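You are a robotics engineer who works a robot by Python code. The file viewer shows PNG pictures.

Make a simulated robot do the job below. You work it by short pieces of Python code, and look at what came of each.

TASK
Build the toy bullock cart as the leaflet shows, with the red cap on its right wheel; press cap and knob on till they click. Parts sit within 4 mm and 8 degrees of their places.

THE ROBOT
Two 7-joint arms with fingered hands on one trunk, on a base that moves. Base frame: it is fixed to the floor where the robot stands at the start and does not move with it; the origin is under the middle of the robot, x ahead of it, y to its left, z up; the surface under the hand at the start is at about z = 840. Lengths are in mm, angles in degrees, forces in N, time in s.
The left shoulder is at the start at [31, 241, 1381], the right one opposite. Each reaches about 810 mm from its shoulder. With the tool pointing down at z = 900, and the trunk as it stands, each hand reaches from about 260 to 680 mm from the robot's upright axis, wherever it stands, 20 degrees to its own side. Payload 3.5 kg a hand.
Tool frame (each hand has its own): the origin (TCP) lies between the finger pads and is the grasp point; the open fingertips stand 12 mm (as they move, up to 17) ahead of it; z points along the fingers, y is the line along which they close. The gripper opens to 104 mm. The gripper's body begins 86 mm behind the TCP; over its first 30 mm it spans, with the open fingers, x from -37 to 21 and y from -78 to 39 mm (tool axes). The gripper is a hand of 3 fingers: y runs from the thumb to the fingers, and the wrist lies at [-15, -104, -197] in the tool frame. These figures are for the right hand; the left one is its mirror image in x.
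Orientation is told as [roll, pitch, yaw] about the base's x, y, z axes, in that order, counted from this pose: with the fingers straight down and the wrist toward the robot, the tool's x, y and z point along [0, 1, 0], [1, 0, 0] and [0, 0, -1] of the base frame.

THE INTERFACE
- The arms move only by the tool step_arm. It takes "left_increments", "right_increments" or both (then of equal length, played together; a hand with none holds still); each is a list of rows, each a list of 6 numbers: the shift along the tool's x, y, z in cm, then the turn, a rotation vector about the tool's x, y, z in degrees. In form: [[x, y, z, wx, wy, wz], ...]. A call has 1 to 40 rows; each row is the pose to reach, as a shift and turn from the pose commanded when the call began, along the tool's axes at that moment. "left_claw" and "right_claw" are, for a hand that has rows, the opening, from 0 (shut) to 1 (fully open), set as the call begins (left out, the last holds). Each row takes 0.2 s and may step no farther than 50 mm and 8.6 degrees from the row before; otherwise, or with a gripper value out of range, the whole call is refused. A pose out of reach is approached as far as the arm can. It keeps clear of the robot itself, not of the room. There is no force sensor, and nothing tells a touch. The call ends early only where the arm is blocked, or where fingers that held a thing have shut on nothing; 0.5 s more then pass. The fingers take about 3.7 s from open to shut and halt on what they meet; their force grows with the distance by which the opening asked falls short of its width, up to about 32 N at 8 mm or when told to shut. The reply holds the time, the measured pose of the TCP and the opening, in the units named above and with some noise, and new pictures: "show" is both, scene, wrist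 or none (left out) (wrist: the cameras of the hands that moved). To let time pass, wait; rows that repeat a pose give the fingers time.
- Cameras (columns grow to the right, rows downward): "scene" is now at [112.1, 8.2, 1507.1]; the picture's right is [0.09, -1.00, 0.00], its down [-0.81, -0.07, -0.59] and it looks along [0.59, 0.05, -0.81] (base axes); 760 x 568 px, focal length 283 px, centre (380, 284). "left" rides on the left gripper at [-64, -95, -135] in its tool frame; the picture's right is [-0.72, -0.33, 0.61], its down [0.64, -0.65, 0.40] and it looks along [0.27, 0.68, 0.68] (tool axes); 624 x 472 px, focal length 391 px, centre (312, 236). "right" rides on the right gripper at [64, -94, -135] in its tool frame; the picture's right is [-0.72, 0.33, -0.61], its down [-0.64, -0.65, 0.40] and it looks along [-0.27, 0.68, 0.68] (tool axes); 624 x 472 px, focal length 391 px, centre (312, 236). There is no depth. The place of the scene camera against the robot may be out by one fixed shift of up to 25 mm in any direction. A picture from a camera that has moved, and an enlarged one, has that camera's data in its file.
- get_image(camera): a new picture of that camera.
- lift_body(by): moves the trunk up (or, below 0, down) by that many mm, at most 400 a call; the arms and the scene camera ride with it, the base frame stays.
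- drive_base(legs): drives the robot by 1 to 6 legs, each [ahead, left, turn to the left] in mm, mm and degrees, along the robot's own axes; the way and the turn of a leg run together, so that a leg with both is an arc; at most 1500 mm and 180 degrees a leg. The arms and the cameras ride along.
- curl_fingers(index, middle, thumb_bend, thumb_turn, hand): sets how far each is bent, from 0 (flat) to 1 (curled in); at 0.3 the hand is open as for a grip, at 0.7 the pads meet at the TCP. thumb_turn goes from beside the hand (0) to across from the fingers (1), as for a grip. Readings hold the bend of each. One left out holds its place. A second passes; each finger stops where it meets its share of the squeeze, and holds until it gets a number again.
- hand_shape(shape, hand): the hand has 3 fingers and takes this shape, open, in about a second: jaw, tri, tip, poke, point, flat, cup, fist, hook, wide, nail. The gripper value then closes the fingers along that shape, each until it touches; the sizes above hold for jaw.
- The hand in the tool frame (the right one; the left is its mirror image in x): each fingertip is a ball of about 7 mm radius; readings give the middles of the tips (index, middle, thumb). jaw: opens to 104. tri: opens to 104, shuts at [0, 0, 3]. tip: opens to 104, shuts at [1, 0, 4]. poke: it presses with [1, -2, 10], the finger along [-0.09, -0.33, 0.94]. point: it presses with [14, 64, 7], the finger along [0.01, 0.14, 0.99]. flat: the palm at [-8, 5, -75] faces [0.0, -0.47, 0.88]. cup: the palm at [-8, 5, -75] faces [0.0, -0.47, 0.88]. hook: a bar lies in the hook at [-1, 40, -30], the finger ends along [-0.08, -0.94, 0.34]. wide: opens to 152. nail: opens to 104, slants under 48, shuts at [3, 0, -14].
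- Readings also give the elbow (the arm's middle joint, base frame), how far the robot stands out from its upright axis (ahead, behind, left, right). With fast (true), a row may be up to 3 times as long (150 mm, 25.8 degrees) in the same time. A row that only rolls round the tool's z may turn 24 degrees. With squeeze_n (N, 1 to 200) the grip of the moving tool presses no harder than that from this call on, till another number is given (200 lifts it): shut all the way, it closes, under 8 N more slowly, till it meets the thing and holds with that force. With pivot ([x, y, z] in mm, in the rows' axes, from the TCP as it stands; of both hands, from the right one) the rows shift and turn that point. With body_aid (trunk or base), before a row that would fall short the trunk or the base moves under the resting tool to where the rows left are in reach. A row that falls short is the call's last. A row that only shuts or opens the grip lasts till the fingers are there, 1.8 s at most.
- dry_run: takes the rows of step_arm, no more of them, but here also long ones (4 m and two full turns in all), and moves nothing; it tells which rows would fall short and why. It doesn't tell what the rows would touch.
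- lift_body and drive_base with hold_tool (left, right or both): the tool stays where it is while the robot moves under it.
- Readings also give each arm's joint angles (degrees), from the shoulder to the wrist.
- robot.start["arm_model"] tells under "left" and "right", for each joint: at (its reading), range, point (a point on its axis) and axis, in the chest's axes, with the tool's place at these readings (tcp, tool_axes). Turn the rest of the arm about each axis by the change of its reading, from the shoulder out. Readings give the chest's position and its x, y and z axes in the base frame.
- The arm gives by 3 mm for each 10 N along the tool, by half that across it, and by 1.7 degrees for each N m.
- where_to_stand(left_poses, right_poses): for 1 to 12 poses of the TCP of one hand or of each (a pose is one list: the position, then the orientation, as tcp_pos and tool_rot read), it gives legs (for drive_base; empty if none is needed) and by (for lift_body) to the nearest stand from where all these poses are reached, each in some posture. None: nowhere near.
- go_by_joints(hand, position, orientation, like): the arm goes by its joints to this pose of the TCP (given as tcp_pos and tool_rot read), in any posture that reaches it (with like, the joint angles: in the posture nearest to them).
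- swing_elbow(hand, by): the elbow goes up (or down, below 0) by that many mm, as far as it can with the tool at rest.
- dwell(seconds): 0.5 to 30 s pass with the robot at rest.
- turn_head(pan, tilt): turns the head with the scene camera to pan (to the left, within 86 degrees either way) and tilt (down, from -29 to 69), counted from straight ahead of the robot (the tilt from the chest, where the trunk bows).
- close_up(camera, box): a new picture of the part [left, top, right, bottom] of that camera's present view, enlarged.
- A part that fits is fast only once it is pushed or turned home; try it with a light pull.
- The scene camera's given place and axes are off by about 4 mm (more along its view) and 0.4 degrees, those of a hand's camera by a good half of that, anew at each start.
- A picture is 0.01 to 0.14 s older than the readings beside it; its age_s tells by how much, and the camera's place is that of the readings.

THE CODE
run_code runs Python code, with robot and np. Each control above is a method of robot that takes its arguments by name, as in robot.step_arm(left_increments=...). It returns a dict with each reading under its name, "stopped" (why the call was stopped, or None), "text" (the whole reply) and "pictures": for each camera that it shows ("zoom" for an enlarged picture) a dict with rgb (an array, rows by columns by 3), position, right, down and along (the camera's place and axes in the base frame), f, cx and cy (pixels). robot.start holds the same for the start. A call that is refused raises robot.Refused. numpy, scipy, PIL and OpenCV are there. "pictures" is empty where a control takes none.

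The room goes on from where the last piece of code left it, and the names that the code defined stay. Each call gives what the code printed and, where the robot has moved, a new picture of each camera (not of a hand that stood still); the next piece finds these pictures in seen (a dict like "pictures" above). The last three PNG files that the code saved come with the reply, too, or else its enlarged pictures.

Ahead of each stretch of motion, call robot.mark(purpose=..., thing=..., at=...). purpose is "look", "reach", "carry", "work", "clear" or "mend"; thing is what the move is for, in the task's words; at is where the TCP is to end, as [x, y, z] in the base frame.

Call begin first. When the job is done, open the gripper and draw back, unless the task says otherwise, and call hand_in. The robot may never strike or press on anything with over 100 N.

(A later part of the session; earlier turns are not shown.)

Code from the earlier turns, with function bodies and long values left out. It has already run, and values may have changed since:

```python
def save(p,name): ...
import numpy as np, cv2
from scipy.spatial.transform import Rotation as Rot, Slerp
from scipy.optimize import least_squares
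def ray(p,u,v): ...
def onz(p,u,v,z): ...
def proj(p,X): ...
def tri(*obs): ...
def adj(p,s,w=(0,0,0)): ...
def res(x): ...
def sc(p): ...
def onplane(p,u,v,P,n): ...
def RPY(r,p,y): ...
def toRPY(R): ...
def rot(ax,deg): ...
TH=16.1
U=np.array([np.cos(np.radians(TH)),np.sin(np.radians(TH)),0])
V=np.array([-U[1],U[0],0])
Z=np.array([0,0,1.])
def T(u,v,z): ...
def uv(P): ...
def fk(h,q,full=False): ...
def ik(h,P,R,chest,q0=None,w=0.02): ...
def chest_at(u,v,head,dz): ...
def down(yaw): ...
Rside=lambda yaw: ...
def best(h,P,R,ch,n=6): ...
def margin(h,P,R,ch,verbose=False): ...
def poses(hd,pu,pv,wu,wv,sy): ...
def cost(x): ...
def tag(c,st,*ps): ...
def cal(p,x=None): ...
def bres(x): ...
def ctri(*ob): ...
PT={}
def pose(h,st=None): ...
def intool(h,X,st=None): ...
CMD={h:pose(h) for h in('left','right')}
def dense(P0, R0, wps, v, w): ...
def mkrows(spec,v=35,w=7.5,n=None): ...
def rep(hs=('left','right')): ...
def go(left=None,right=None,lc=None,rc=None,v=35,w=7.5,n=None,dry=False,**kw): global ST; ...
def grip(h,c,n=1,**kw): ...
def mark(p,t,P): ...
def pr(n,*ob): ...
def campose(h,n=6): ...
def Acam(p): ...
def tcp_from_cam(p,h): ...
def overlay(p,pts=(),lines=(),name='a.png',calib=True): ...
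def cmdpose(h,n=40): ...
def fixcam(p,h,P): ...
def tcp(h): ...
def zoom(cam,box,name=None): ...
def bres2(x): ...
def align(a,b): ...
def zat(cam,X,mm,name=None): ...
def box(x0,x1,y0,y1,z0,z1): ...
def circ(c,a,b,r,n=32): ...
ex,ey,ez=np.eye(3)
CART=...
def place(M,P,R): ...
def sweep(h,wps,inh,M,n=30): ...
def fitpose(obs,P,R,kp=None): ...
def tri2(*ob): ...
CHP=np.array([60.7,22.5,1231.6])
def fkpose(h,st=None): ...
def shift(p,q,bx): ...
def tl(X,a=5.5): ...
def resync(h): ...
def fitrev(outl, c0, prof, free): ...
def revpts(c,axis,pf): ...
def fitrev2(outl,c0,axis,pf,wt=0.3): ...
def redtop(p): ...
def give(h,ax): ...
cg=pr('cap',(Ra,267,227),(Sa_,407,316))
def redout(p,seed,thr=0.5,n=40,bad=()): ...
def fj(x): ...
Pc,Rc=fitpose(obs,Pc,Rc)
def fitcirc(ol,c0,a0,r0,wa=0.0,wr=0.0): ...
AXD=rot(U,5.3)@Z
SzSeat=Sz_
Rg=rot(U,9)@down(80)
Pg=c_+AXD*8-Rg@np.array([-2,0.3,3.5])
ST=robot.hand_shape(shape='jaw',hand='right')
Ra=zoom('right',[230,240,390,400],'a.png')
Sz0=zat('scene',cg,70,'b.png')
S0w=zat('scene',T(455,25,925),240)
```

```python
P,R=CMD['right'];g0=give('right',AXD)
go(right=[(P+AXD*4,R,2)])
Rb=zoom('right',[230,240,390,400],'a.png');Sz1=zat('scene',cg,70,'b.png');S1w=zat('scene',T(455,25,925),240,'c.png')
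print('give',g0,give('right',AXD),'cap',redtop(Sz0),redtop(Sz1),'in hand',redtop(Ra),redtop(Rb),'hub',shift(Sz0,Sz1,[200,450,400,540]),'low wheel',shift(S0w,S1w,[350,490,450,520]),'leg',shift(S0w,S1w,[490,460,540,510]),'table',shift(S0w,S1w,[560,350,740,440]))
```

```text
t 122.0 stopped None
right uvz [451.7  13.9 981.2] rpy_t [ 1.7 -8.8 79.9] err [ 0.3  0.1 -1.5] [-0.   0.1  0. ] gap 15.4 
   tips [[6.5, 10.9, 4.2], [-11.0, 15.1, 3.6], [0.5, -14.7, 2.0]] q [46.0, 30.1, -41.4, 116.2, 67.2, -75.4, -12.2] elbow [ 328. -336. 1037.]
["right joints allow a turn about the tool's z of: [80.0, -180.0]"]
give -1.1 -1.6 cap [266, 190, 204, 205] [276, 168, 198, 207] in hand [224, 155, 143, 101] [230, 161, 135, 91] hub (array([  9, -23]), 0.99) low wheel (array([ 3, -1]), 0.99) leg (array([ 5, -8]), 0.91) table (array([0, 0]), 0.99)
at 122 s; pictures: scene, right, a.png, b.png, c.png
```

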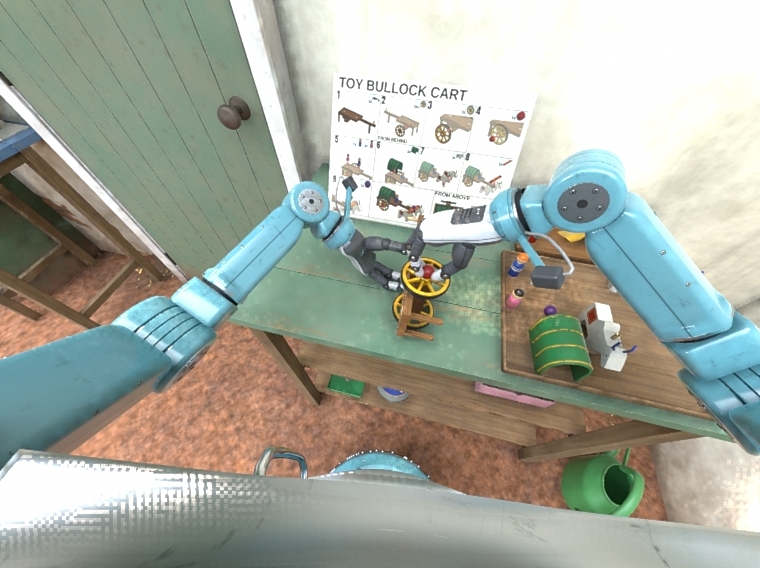

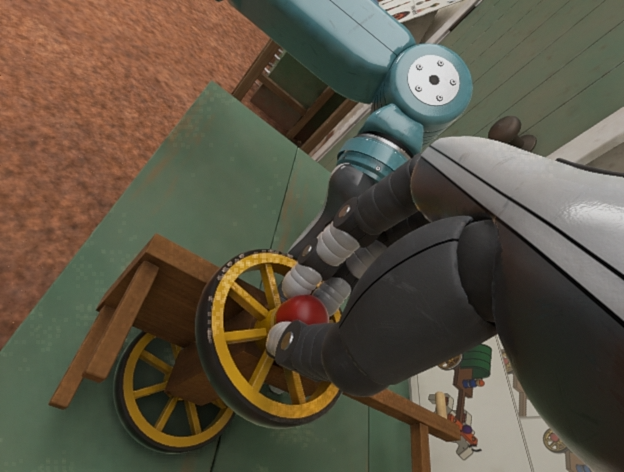

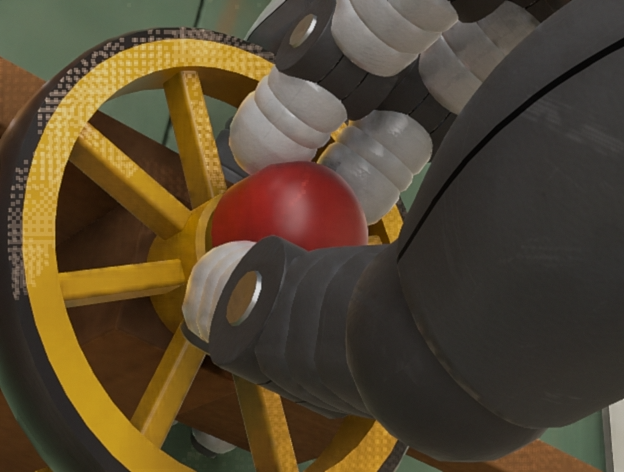

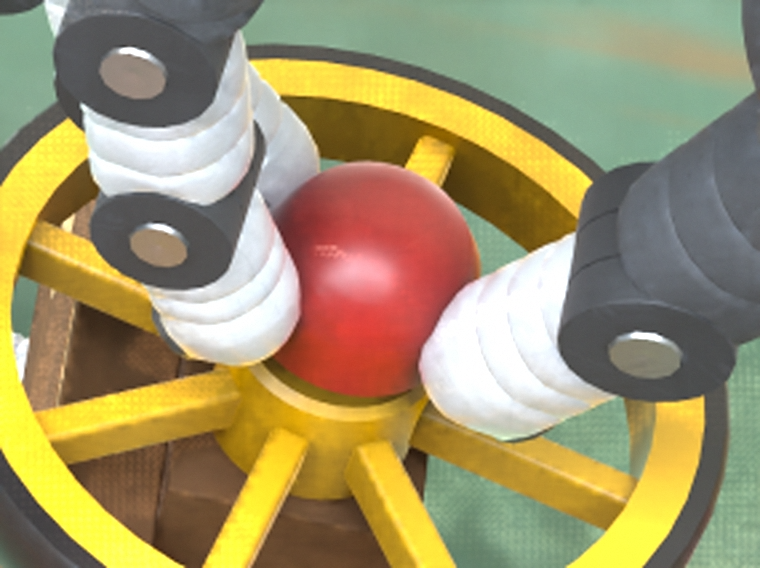

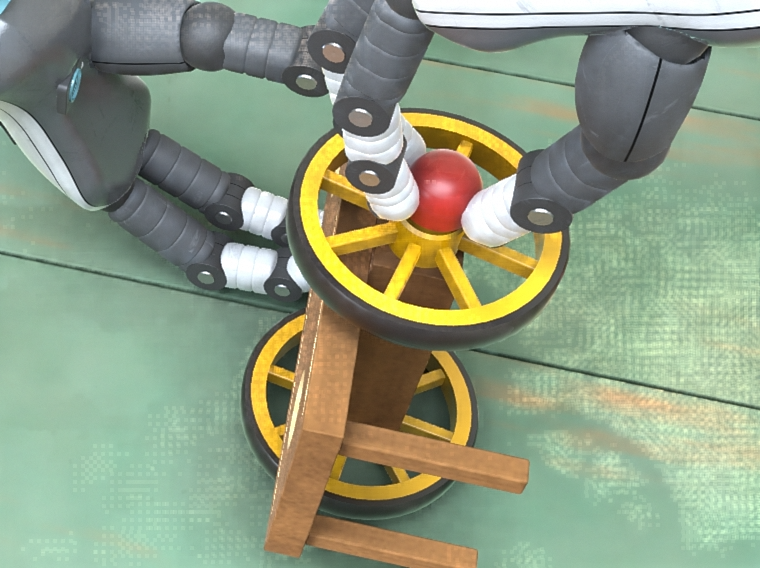

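```python
go(right=[(P,R,3)])
RW=(T(470,-165,1005),down(50))
mark('clear','red cap',RW[0])
grip('right',0.3)
go(right=[(P+AXD*28,R,14),(T(455,-60,1015),down(70)),RW])
ch=(CHP,np.array(ST['chest axes']).T)
for a in[(270,470,-70),(260,465,-70),(250,455,-70),(240,450,-65)]:
    print(a,[(k,)+margin(h,P_,R_,ch,True)[:2] for h,k,P_,R_ in poses(*a,440,50,110) if 'put' in k and k!='axleput'])
La=zoom('left',[200,150,470,472],'a.png');Sb_=zat('scene',T(455,25,925),240,'b.png');Rb=zat('right',T(455,25,925),240,'c.png')
```

```text
t 123.0 stopped None
right uvz [450.8  14.2 978.7] rpy_t [ 1.7 -8.9 79.9] err [-0.5  0.1 -0. ] [0.1 0.1 0. ] gap 14.7 
   tips [[6.1, 11.6, 4.0], [-11.2, 14.2, 4.2], [0.7, -15.1, 2.9]] q [45.7, 30.3, -41.4, 116.1, 67.1, -75.0, -12.6] elbow [ 322. -339. 1034.]
["right joints allow a turn about the tool's z of: [80.0, -180.0]"]
t 124.5 stopped None
right uvz [450.9  14.1 979.1] rpy_t [ 1.7 -8.9 79.9] err [-0.4 -0.   0.4] [0.1 0.1 0. ] gap 30.7 
   tips [[6.5, 23.2, 3.8], [-10.7, 22.8, 3.9], [0.0, -23.6, 3.2]] q [45.7, 30.3, -41.4, 116.1, 67.1, -75.0, -12.5] elbow [ 322. -339. 1034.]
["right joints allow a turn about the tool's z of: [80.0, -180.0]"]
t 126.8 stopped None
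right uvz [ 468.2 -164.  1006.1] rpy_t [ 0.  0. 50.] err [-1.8  1.   1.1] [0. 0. 0.] gap 30.8 
   tips [[6.5, 23.2, 3.8], [-10.7, 22.8, 3.9], [0.0, -23.6, 3.2]] q [35.3, 56.5, -23.0, 130.1, 67.3, -79.2, 8.4] elbow [ 256. -459. 1088.]
["right joints allow a turn about the tool's z of: [130.0, -200.0]"]
(270, 470, -70) [('pinkput', 15, 85), ('canput', 7, 85), ('Bput', 19, 90), ('Aput', 27, 90), ('yokeput', 34, 55), ('put', 29, 90)]
(260, 465, -70) [('pinkput', 15, 85), ('canput', 4, 90), ('Bput', 24, 90), ('Aput', 20, 90), ('yokeput', 29, 45), ('put', 32, 85)]
(250, 455, -70) [('pinkput', 17, 85), ('canput', 2, 90), ('Bput', 30, 90), ('Aput', 14, 90), ('yokeput', 22, 35), ('put', 33, 85)]
(240, 450, -65) [('pinkput', 17, 90), ('canput', -1, 90), ('Bput', 36, 90), ('Aput', 8, 90), ('yokeput', 17, 29), ('put', 33, 85)]
at 127 s; pictures: scene, right, a.png, b.png, c.png
```

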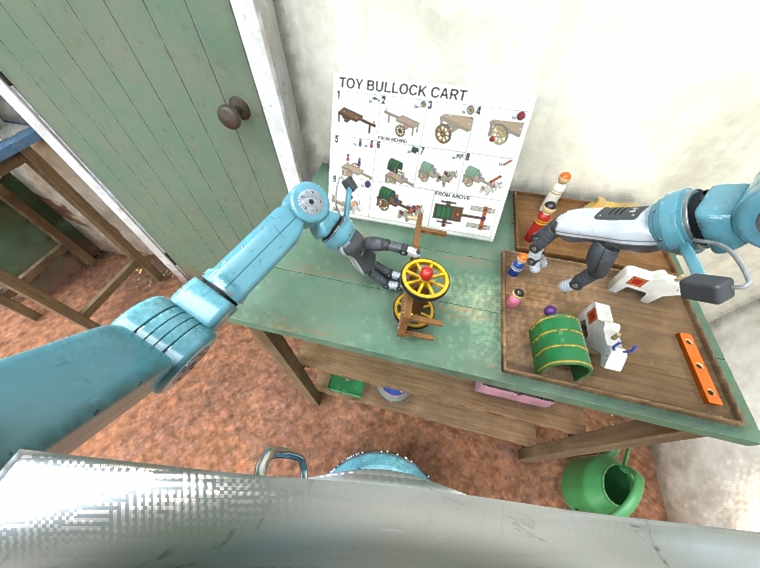

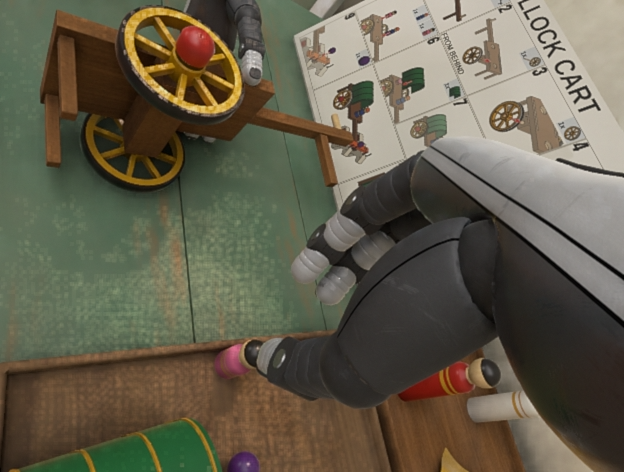

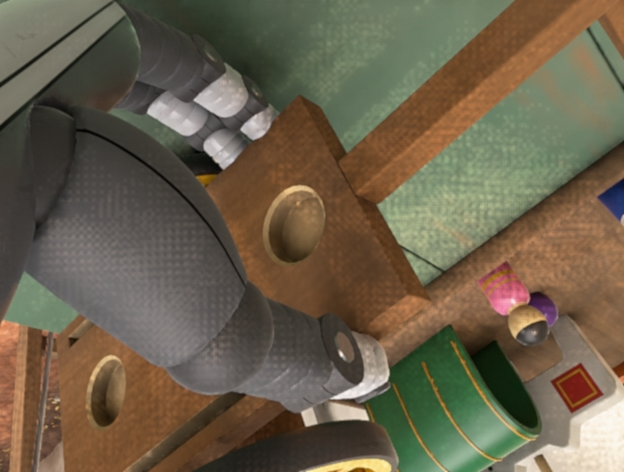

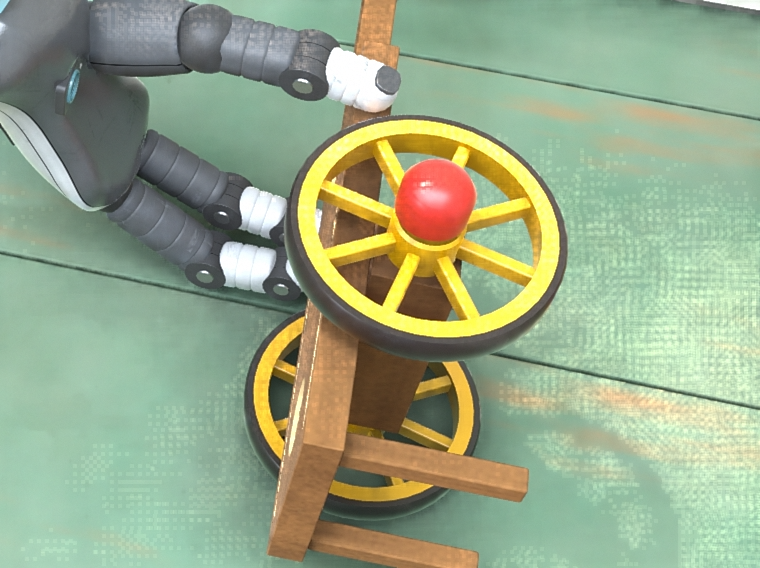

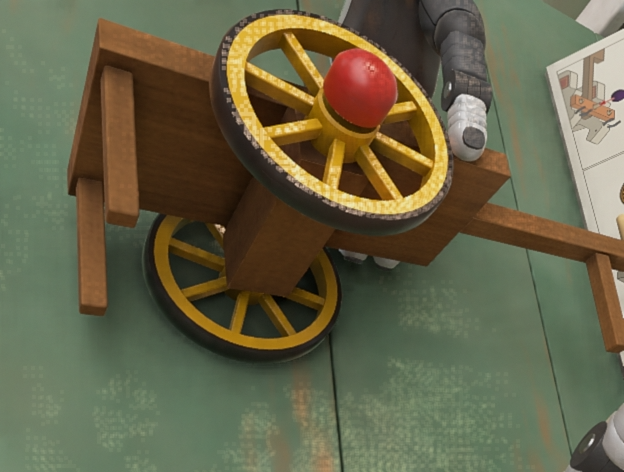

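```python
P,R=tcp('left'),CMD['left'][1]
obs=[('fh',La,294.5,224),('rh',La,105.5,391),('dFLt',La,300,95),('dFRt',La,411,293),('dFRb',La,431,298),('dRRt',Sb_,303,445),('dRRb',Sb_,343,451),('dRLt',Sb_,268,555),('dRLb',Sb_,303,561),('dRRt',Rb,100,18),('dRRb',Rb,99,46),('dRLb',Rb,68,194),('bRL',Rb,227,288),('bFL',Rb,285,296),('dFLb',Rb,427,266),('dFRb',Rb,511,177)]
Pc,Rc=fitpose(obs,Pc,Rc);P=CMD['left'][0];CinL=(R.T@(Pc-P),R.T@Rc)
WHEELS=[circ([0,y,0],ex,ez,42) for y in(-59.5,-49.5,49.5,59.5)]+[circ([0,y,0],ex,ez,11) for y in(-63,63,-80)]
HD=265;Rcf=rot(Z,TH+HD);Pcf=T(475,-65,881.8)-Rcf@ex*200.3
def handfor(Pc_,Rc_,inh): Rh=Rc_@inh[1].T;return Pc_-Rh@inh[0],Rh
sl=Slerp([0,1],Rot.from_matrix([Rc,Rcf]));pts=np.concatenate(CART+WHEELS);Pend,Rend=handfor(Pcf,Rcf,CinL)
Lp=[(P+Z*15,R,10)]
for f in(.2,.4,.6,.8,1):
    Rcc=sl(f).as_matrix();Rh=Rcc@CinL[1].T;Ph=P+(Pend-P)*f
    zmin=((pts@CinL[1].T+CinL[0])@Rh.T)[:,2].min();Ph[2]=840+18+8*f-zmin;Lp.append((Ph,Rh))
for p,r,X in sweep('left',Lp,CinL,CART+WHEELS,12):
    print(uv(p).round(),'z',X[:,2].min().round(),'leaf',((692+(X[:,2]-844)*0.55-X@U)*.88).min().round(),'vmin',(X@V).min().round())
print(uv(Pend));go(left=Lp+[(Pend,Rend)],dry=True);
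```

```text
res [0.3 2.1 0.3 0.7 0.3 0.6 0.7 0.3 0.8 0.8 0.3 0.6 0.4 0.7 0.1 0.3]
[514.  47. 906.] z 838.0 leaf 47.0 vmin -29.0
[514.  47. 922.] z 854.0 leaf 55.0 vmin -28.0
[511.  50. 938.] z 856.0 leaf 75.0 vmin -28.0
[508.  52. 954.] z 859.0 leaf 98.0 vmin -39.0
[505.  55. 962.] z 859.0 leaf 119.0 vmin -49.0
[503.  58. 970.] z 861.0 leaf 141.0 vmin -57.0
[500.  61. 974.] z 859.0 leaf 162.0 vmin -62.0
[497.  64. 977.] z 863.0 leaf 179.0 vmin -66.0
[494.  66. 970.] z 861.0 leaf 171.0 vmin -76.0
[491.  69. 964.] z 864.0 leaf 161.0 vmin -82.0
[488.  72. 948.] z 864.0 leaf 147.0 vmin -83.0
[486.  75. 933.] z 866.0 leaf 134.0 vmin -80.0
[485.69  74.84 907.08]
20 rows: every row is in reach
left fingertips at the last pose, as now bent (base frame): [[490.0, 210.0, 903.0], [488.0, 226.0, 904.0], [403.0, 198.0, 904.0]]
at 127 s; pictures: scene
```

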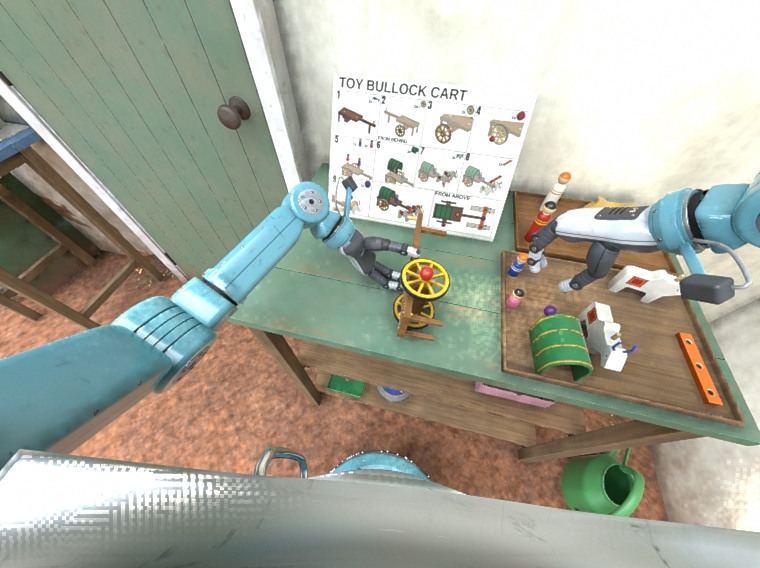

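```python
mark('carry','cart',Pend)
go(left=Lp+[(Pend+Z*14,Rend,8)])
La=zoom('left',[200,150,470,472],'a.png');Sb_=zat('scene',Pend-Z*10,360,'b.png');Rb=zat('right',Pend,240,'c.png')
```

```text
t 131.4 stopped None
left uvz [485.5  75.6 920.5] rpy_t [ 5.1  0.1 -4.6] err [-0.2  0.8 -0.6] [0.1 0.4 0.1] gap 69.1 
   tips [[-6.3, 43.8, 4.1], [10.9, 44.1, 4.0], [-0.6, -44.5, 2.9]] q [68.2, 18.3, -81.4, 108.7, 27.9, -90.6, 70.0] elbow [ 300.  349. 1097.]
["left joints allow a turn about the tool's z of: [170.0, -120.0]"]
at 132 s; pictures: scene, left, a.png, b.png, c.png
```

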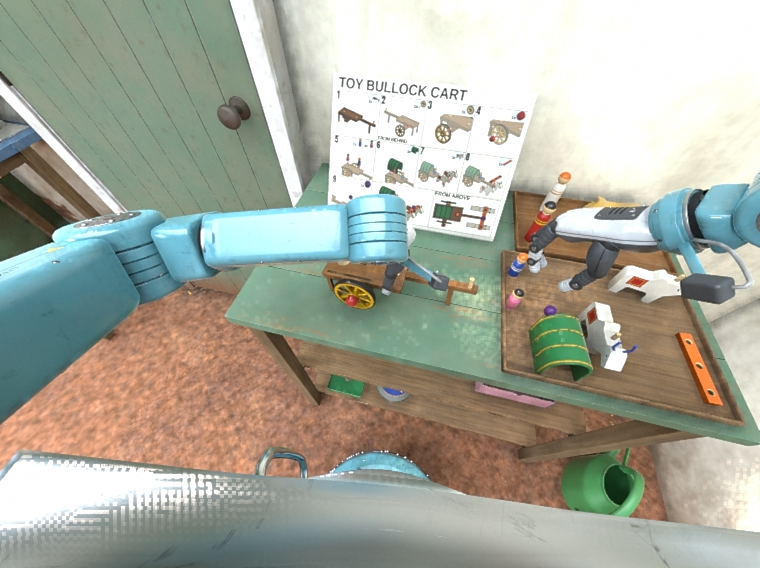

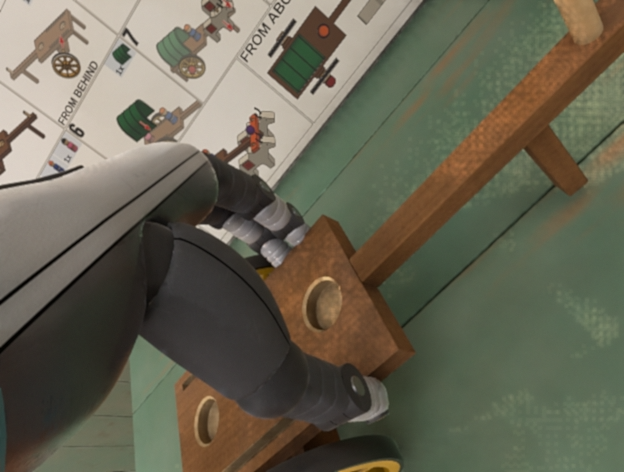

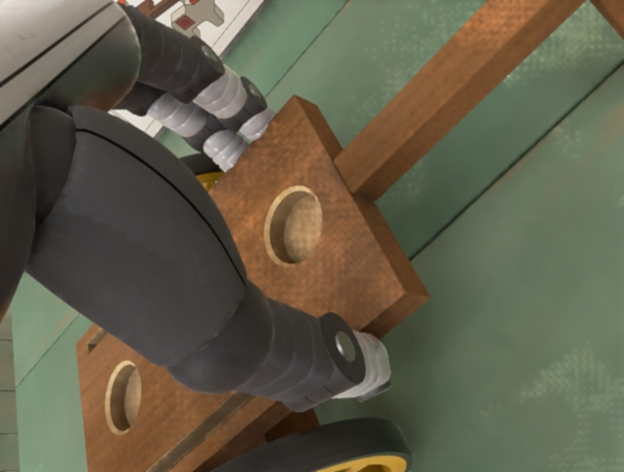

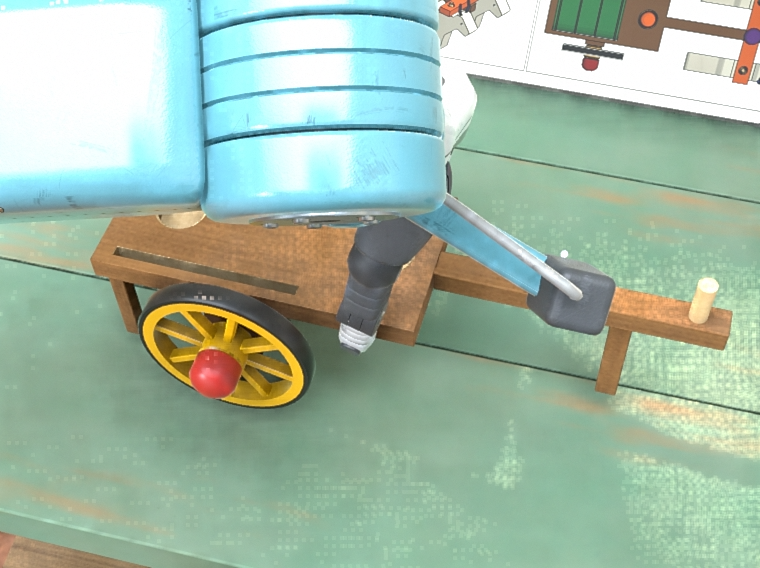

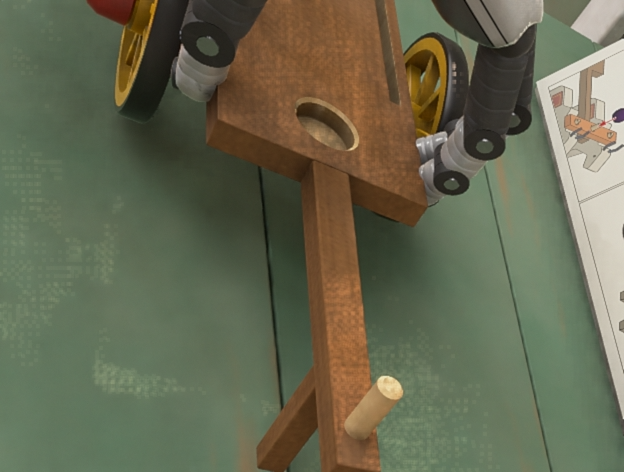

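```python
go(left=[(Pend-Z*0.3,Rend,5)])
LPK=(T(470,320,1015),down(-60))
mark('clear','cart',LPK[0])
grip('left',0.9)
Rg=down(15);Pg=np.r_[PT['pinkhead'][:2],868]+2*Rg[:,0]-0.8*Rg[:,1]
resync('right')
go(left=[(Pend+Z*45,Rend,18),(T(480,170,1000),down(-25)),LPK],right=[(Pg+T(-10,0,90),down(22)),(Pg+Z*45,Rg)])
Ra=zoom('right',[160,250,380,430],'a.png');Sa_=zat('scene',T(555,-170,870),190,'b.png');La=zat('left',Pcf+Z*10,260,'c.png')
```

```text
t 132.6 stopped None
left uvz [485.6  74.9 906.3] rpy_t [ 5.1  0.1 -4.6] err [-0.1  0.  -0.5] [0.1 0.4 0.1] gap 68.9 
   tips [[-6.3, 43.8, 4.1], [10.9, 44.1, 4.0], [-0.6, -44.5, 2.9]] q [66.8, 18.2, -82.4, 107.5, 26.2, -89.0, 70.2] elbow [ 298.  346. 1092.]
["left joints allow a turn about the tool's z of: [160.0, -130.0]"]
t 134.1 stopped None
left uvz [485.6  74.9 906.3] rpy_t [ 5.1  0.1 -4.6] err [-0.1  0.  -0.5] [0.1 0.4 0.1] gap 93.5 
   tips [[-6.1, 52.6, 4.3], [10.9, 54.2, 4.1], [-0.3, -55.1, 3.4]] q [66.8, 18.1, -82.4, 107.5, 26.1, -89.1, 70.2] elbow [ 302.  345. 1091.]
["left joints allow a turn about the tool's z of: [160.0, -130.0]"]
t 137.0 stopped None
left uvz [ 469.9  320.1 1015.8] rpy_t [ -0.2  -0.3 -60. ] err [-0.1  0.1  0.8] [-0.4  0.  -0. ] gap 93.4 
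   tips [[-5.7, 54.4, 3.0], [10.9, 54.2, 4.1], [-0.3, -55.1, 3.4]] q [72.6, 61.8, -62.0, 99.9, 101.4, -67.7, -35.8] elbow [ 170.  521. 1176.]
right uvz [ 513.1 -166.2  912.3] rpy_t [ 0.   0.  14.9] err [-0.  -0.8 -0.7] [ 0.   0.  -0.1] gap 30.8 
   tips [[6.5, 23.2, 3.8], [-10.7, 22.8, 3.9], [0.0, -23.6, 3.2]] q [27.7, 45.1, -31.8, 123.8, 29.4, -80.9, 38.9] elbow [ 247. -417. 1029.]
["left joints allow a turn about the tool's z of: [140.0, -200.0]", "right joints allow a turn about the tool's z of: [50.0, -210.0]"]
at 137 s; pictures: scene, right, left, a.png, b.png, c.png
```

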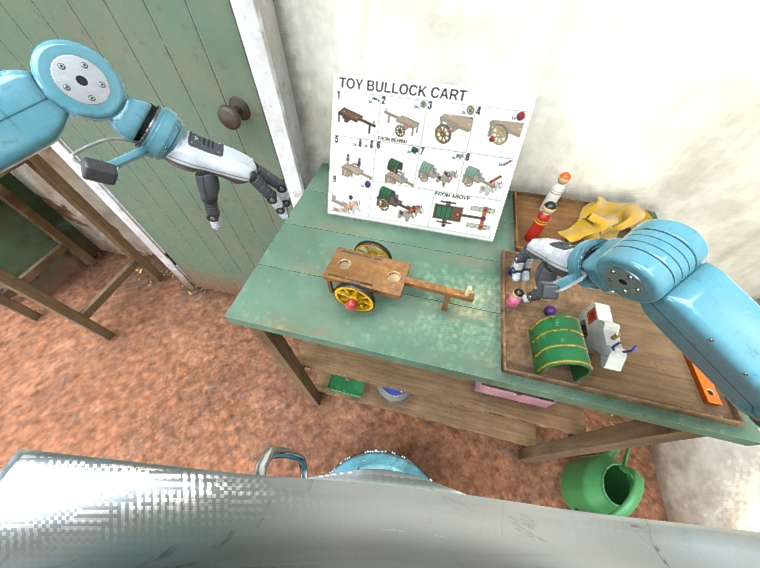

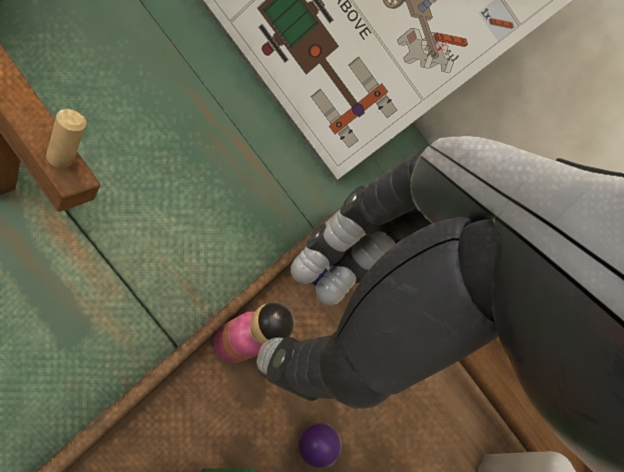

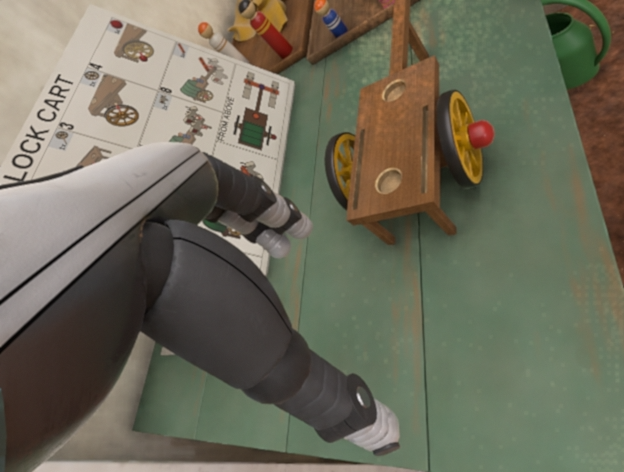

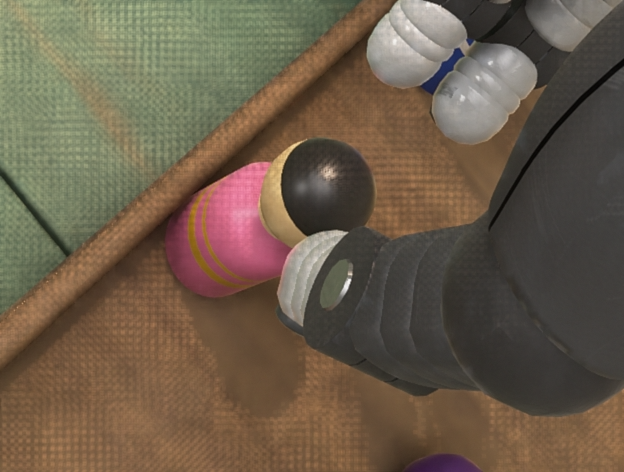

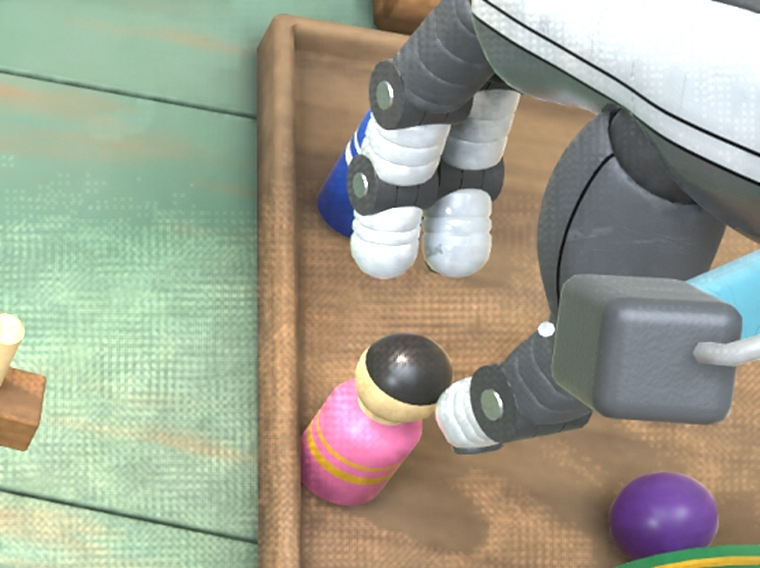

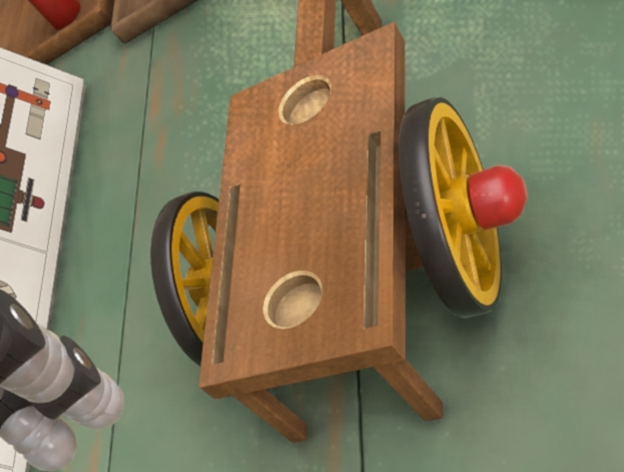

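```python
Lc=La;Sc=zat('scene',Pcf+Z*20-V*10,200,'a.png')
ph=pr('pinkhead',(Ra,317,195),(Sa_,403,379));print(uv(onz(cal(Ra),317,195,886.8)),uv(onz(cal(Sa_),403,379,886.8)))
c0=PT['pinkhead'];DOLL=[(11,0),(11,27)]
overlay(Ra,[c0],[circ([c0[0],c0[1],844.7+z],ex,ey,r) for r,z in DOLL],'b.png')
for z in(852,855,858): print(z,uv(onz(cal(Ra),222,165,z)),uv(onz(cal(Sa_),281,300,z)))
```

```text
pinkhead base [539.6 -17.6 887.8] uvz [ 513.5 -166.6  887.8] [0.4, 0.4]
[ 514.63 -166.69  886.8 ] [ 513.83 -167.04  886.8 ]
852 [ 524.63 -155.2   852.  ] [ 558.92 -152.33  852.  ]
855 [ 522.79 -154.8   855.  ] [ 556.48 -151.24  855.  ]
858 [ 520.95 -154.41  858.  ] [ 554.04 -150.14  858.  ]
at 137 s; pictures: a.png, b.png
```

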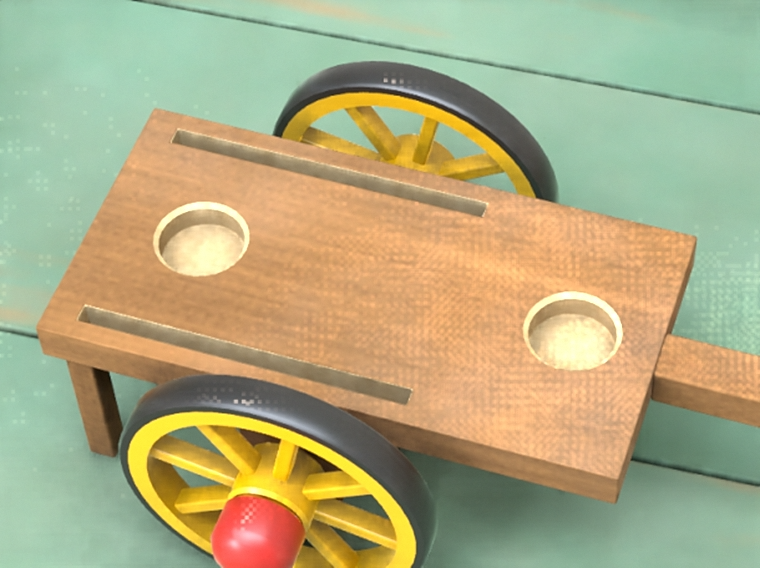

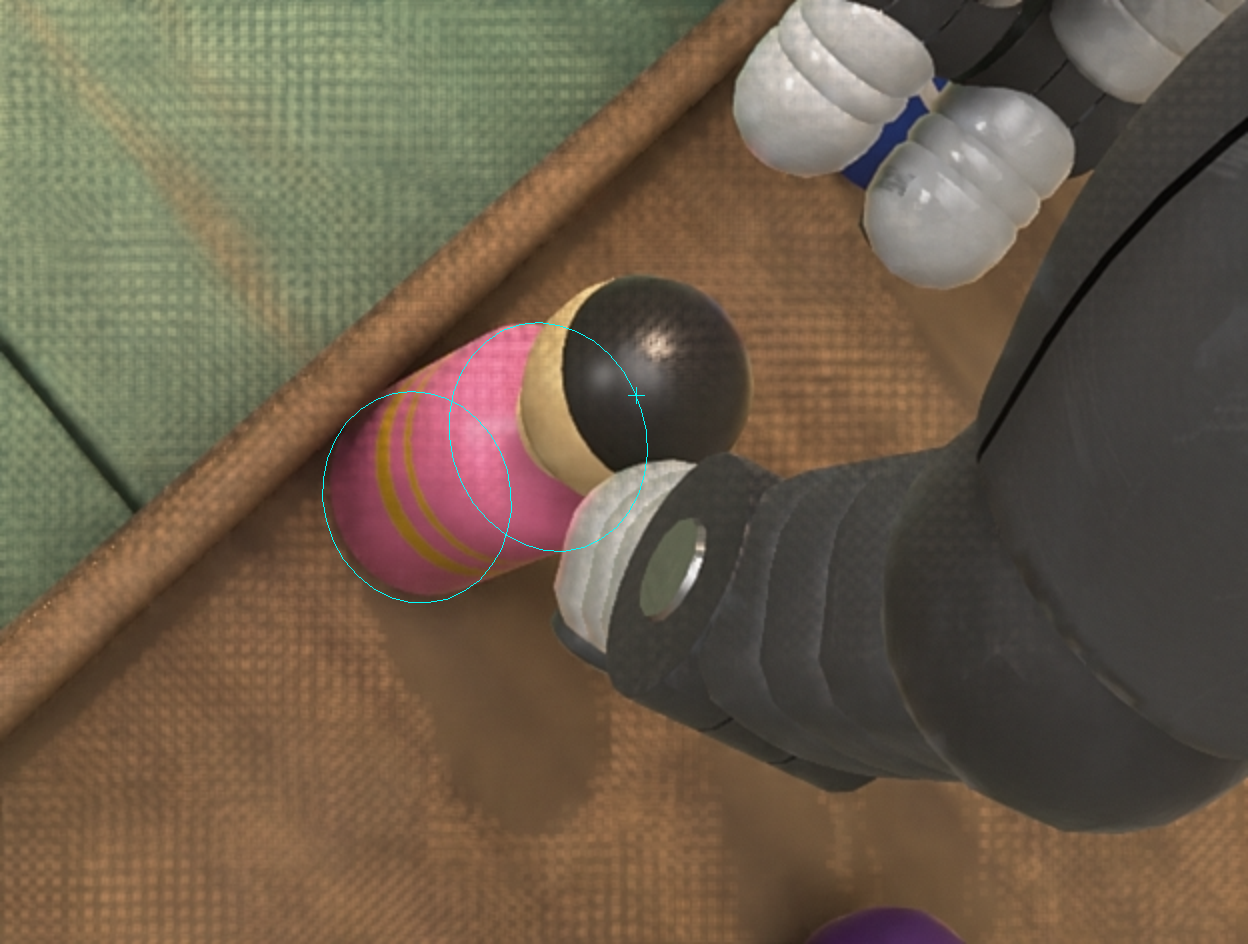

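```python
obs=[('fh',Sc,573,330.5),('rh',Sc,201.5,238.5),('dRLt',Sc,156,109),('dFLt',Sc,696,237),('dFRt',Sc,621,480),('dFRb',Sc,615,503),('dRRt',Sc,37,328),('dRRb',Sc,44,352),('fh',Lc,305.5,100),('rh',Lc,292.5,299.5),('dRLt',Lc,199,386),('dRRt',Lc,394,346),('dFRt',Lc,394,23),('dFLt',Lc,230,97),('dRRb',Lc,406,359)]
Pc,Rc=fitpose(obs,Pcf,Rcf);print(uv(Pc),Rot.from_matrix(rot(Z,-TH)@Rc).as_euler('xyz',degrees=True))
def incart(X): return Rc.T@(X-Pc)
def cart(x,y,z): return Pc+Rc@np.array([x,y,z],float)
for n,a,b in[('fh',(573,330.5),(305.5,100)),('rh',(201.5,238.5),(292.5,299.5)),('sL rear out',(178,129),(213,364)),('sL rear in',(171,142),(224,362)),('sL front out',(489,203),(232,186)),('sL front in',(483,218),(241,184)),('sR rear in',(85,305),(364,328)),('sR rear out',(77,321),(377,326)),('sR front in',(413,390),(369,134)),('sR front out',(407,406),(381,131))]:
    X,e=ctri((Sc,*a),(Lc,*b));print(n,incart(X).round(1),e,incart(onplane(cal(Sc),*a,cart(0,0,26.3),Rc[:,2])).round(1))
d=lambda a,b,z:np.linalg.norm(onplane(cal(Sc),*a,cart(0,0,z),Z)-onplane(cal(Sc),*b,cart(0,0,z),Z))
print('hole outer',d((523,328),(623,334),26.3),'inner',d((528,336),(617,341),25.3))
Xr=onplane(cal(Sc),574,300,cart(0,0,25.3),Z);print('floor',incart(onplane(cal(Sc),574,315,Xr,U)))
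Pg=T(514.2,-166.8,869.4)+2*Rg[:,0]-0.6*Rg[:,1]
mark('reach','pink doll',Pg)
go(right=[(Pg+Z*25,Rg,14),(Pg,Rg,10)])
grip('right',0,squeeze_n=8)
Ra=zoom('right',[230,240,390,400],'a.png');Sa_=zat('scene',Pg,120,'b.png')
```

```text
res [0.5 1.6 1.5 0.3 0.3 0.6 0.5 0.5 0.5 1.4 0.7 0.8 0.5 0.7 1. ]
[490.45 133.72 879.53] [  1.15  -0.27 -94.21]
fh [62.5 -0.2 26.7] [0.4, 0.4] [62.4  0.6 26.3]
rh [-39.6   0.3  26.5] [0.2, 0.2] [-39.7   0.7  26.3]
sL rear out [-60.1  34.6  25.9] [0.2, 0.2] [-59.9  34.5  26.3]
sL rear in [-60.2  29.6  25.7] [0.3, 0.3] [-60.   29.6  26.3]
sL front out [29.5 34.  26.2] [0.5, 0.5] [29.5 34.5 26.3]
sL front in [29.3 29.5 25.5] [0.2, 0.2] [29.5 29.1 26.3]
sR rear in [-60.3 -29.3  26.9] [0.2, 0.2] [-60.6 -28.7  26.3]
sR rear out [-60.5 -34.1  26.4] [0.0, 0.0] [-60.5 -34.   26.3]
sR front in [ 29.1 -29.8  27.2] [0.2, 0.2] [ 28.9 -29.   26.3]
sR front out [ 29.  -34.5  26.6] [0.2, 0.2] [ 29.  -34.1  26.3]
hole outer 25.669310693561858 inner 22.835352606030472
floor [60.   11.03 18.46]
t 138.3 stopped None
right uvz [ 513.3 -166.6  868.5] rpy_t [ 0.   0.  14.9] err [ 0.2 -1.6 -0.9] [ 0.   0.  -0.1] gap 30.8 
   tips [[6.5, 23.2, 3.8], [-10.7, 22.8, 3.9], [0.0, -23.6, 3.2]] q [23.5, 44.0, -33.6, 119.5, 24.9, -74.1, 38.4] elbow [ 230. -415. 1020.]
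["right joints allow a turn about the tool's z of: [60.0, -210.0]"]
t 140.0 stopped None
right uvz [ 513.  -166.8  870.3] rpy_t [-0.  -0.1 14.9] err [-0.1 -1.8  0.9] [ 0.  -0.1 -0.1] gap 13.4 
   tips [[5.4, 14.9, 5.4], [-11.2, 11.5, 3.9], [0.0, -16.6, 3.2]] q [23.5, 44.0, -33.6, 119.6, 24.9, -74.1, 38.4] elbow [ 230. -415. 1020.]
["right joints allow a turn about the tool's z of: [60.0, -210.0]"]
at 140 s; pictures: scene, right, a.png, b.png
```

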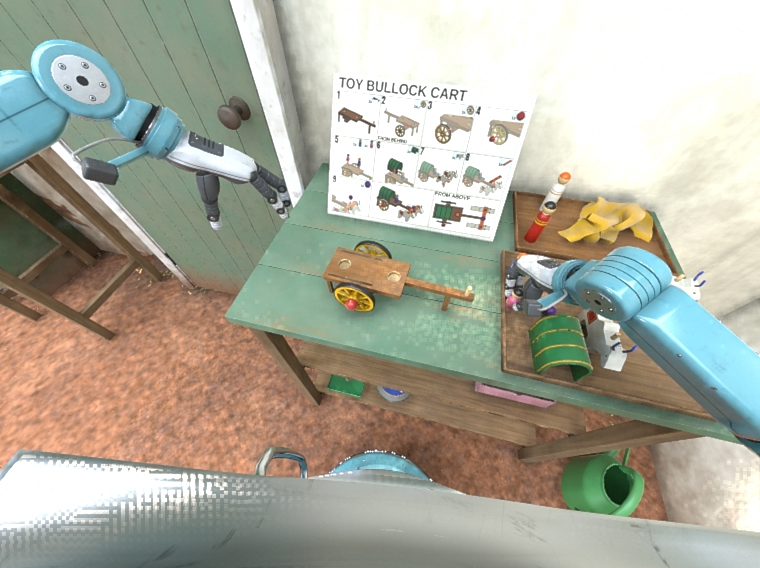

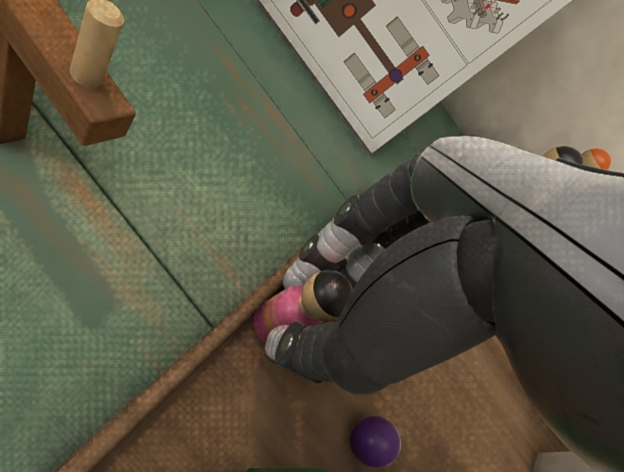

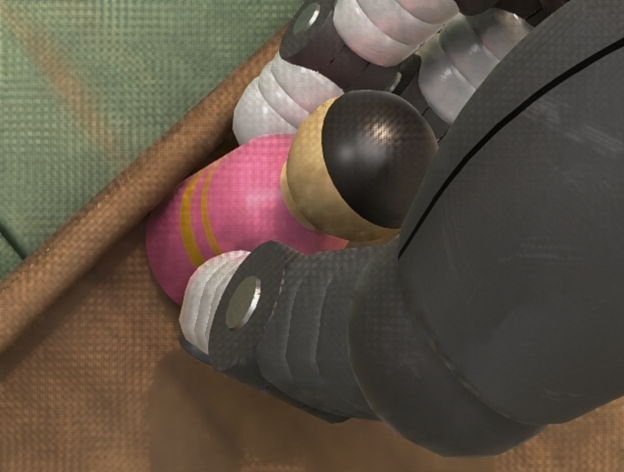

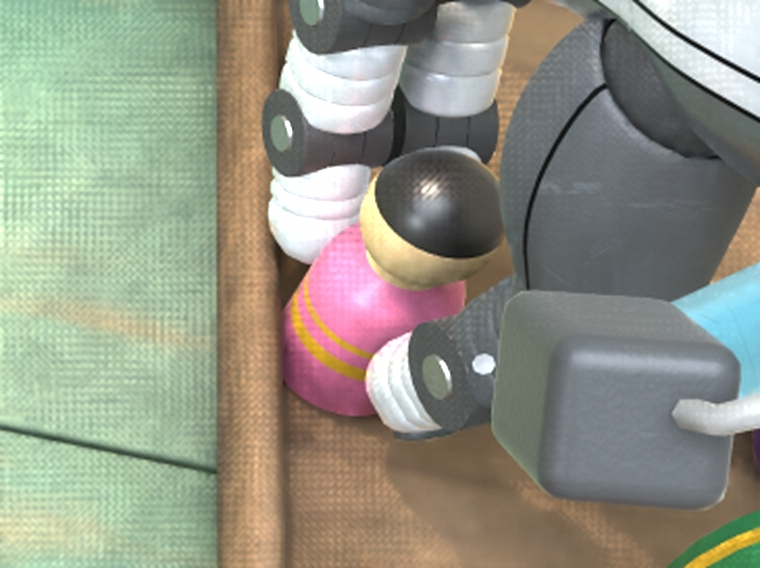

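```python
RaP=Ra
P,R=CMD['right'];baseT=np.array([-1.5,-0.8,24.7])
RH=onz(cal(Sc),201.5,238.5,907.2);FH=onz(cal(Sc),573,330.5,907.2);print(uv(RH),uv(FH),uv(fkpose('left')[0]),uv(CMD['left'][0]))
Rp=down(65);Ph=RH+Z*9-Rp@baseT
mark('carry','pink doll',Ph-Z*17)
go(right=[(P+Z*25,R,12),(P+T(0,10,85),down(20),28),(T(515,-80,975),down(30)),(Ph+T(0,-50,30),down(60)),(Ph+Z*10,Rp,25),(Ph,Rp,10)])
Ra=zoom('right',[210,240,390,400],'a.png');Sa_=zat('scene',RH+Z*25,110,'b.png');La=zat('left',RH+Z*25,110,'c.png')
```

```text
[492.32 172.94 907.2 ] [485.14  71.51 907.2 ] [ 470.26  319.98 1015.27] [ 470.  320. 1015.]
t 143.9 stopped None
right uvz [492.9 174.8 940.3] rpy_t [-0.1  0.1 65. ] err [ 1.6  0.5 -0.6] [-0.1 -0.   0. ] gap 12.7 
   tips [[6.2, 14.7, 4.2], [-11.2, 11.5, 3.9], [-0.6, -16.1, 3.4]] q [57.5, -0.5, -56.3, 84.1, 40.3, -75.1, 5.7] elbow [ 356. -173. 1054.]
["right joints allow a turn about the tool's z of: [90.0, -70.0]"]
at 144 s; pictures: scene, right, a.png, b.png, c.png
```

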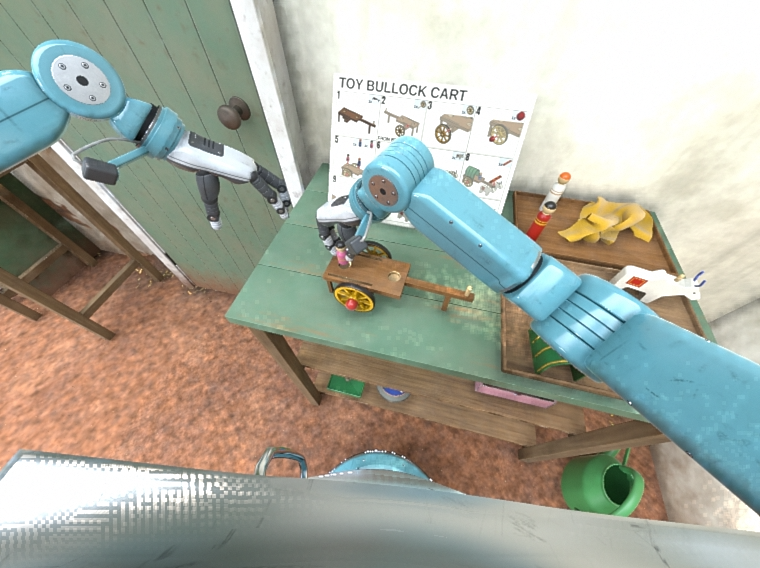

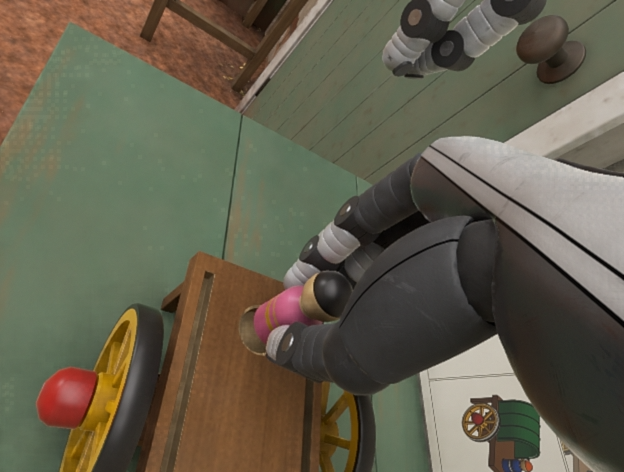

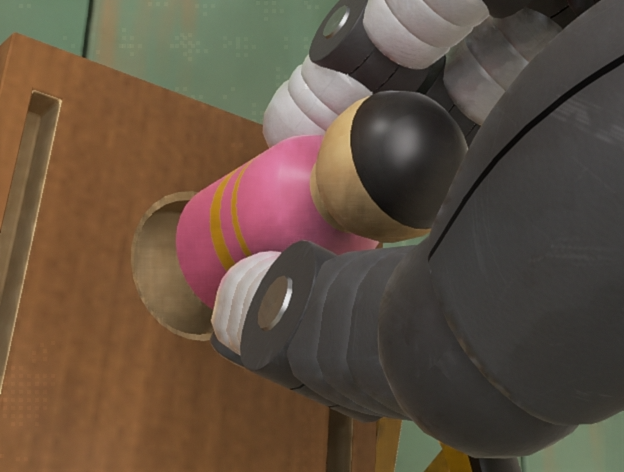

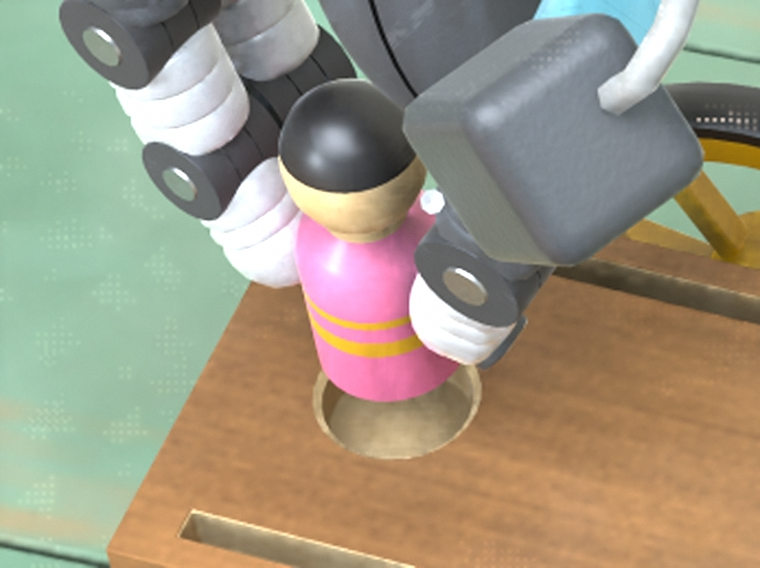

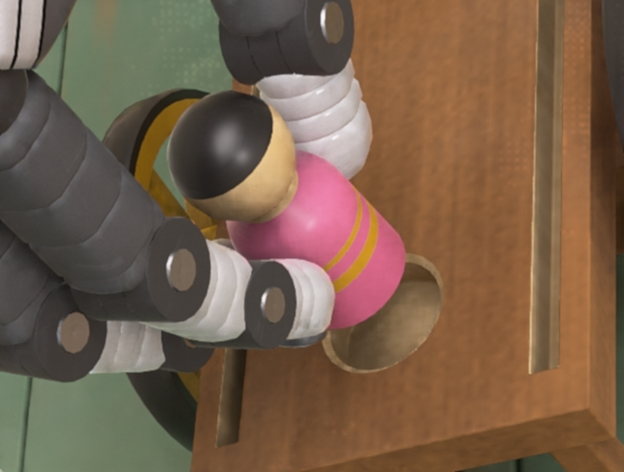

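```python
_cal=cal
def cal(p,x=None):
    q=_cal(p,x)
    if 'bias' in p: q['position']=q['position']+p['bias']
    return q
def circ1(p,px,z,r):
    X=np.array([onz(cal(p),u,v,z)[:2] for u,v in px]);s=least_squares(lambda c:np.linalg.norm(X-c,axis=1)-r,circ1.c0[:2]);return np.r_[s.x,z],np.abs(s.fun).max().round(2)
def anchor(p,px,X,r):
    p.pop('bias',None);circ1.c0=X;c,e=circ1(p,px,X[2],r);p['bias']=X-c;print(p['cam'],'bias',uv(p['bias']).round(1),e)
anchor(Ra,[(131,255),(138,220),(158,198),(185,191),(140,295),(165,327),(200,340)],RH,12.8)
anchor(Sa_,[(313,405),(320,372),(325,433),(355,453),(395,458),(440,448),(470,425),(482,392),(476,368)],RH,12.8)
anchor(La,[(323,340),(335,365),(365,373),(400,362),(430,335),(444,295),(435,265),(410,254)],RH,12.8)
b,_,r_=fitcirc([(Ra,[(176,243),(181,212),(194,194),(182,275),(198,299)]),(Sa_,[(320,365),(335,387),(360,399),(392,402),(425,394),(450,378)]),(La,[(333,330),(355,325),(380,308),(398,285),(406,260),(402,238)])],RH+Z*9,Z,11,wa=1)
hd=pr('head',(Ra,392,165),(Sa_,352,157),(La,232,157));print('base',uv(b-RH),r_,'head',uv(hd-RH))
```

```text
right bias [ 0.2 -1.6  0. ] 0.37
scene bias [-0.2 -0.   0. ] 0.29
left bias [ 0.7 -1.9  0. ] 0.37
res 0.35
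head base [424.1 303.3 959.4] uvz [491.6 173.8 959.4] [0.1, 0.2, 0.2]
base [-0.35 -0.68 12.23] 11.226666039218584 head [-0.75  0.83 52.22]
at 144 s; pictures: none, as the robot has not moved
```

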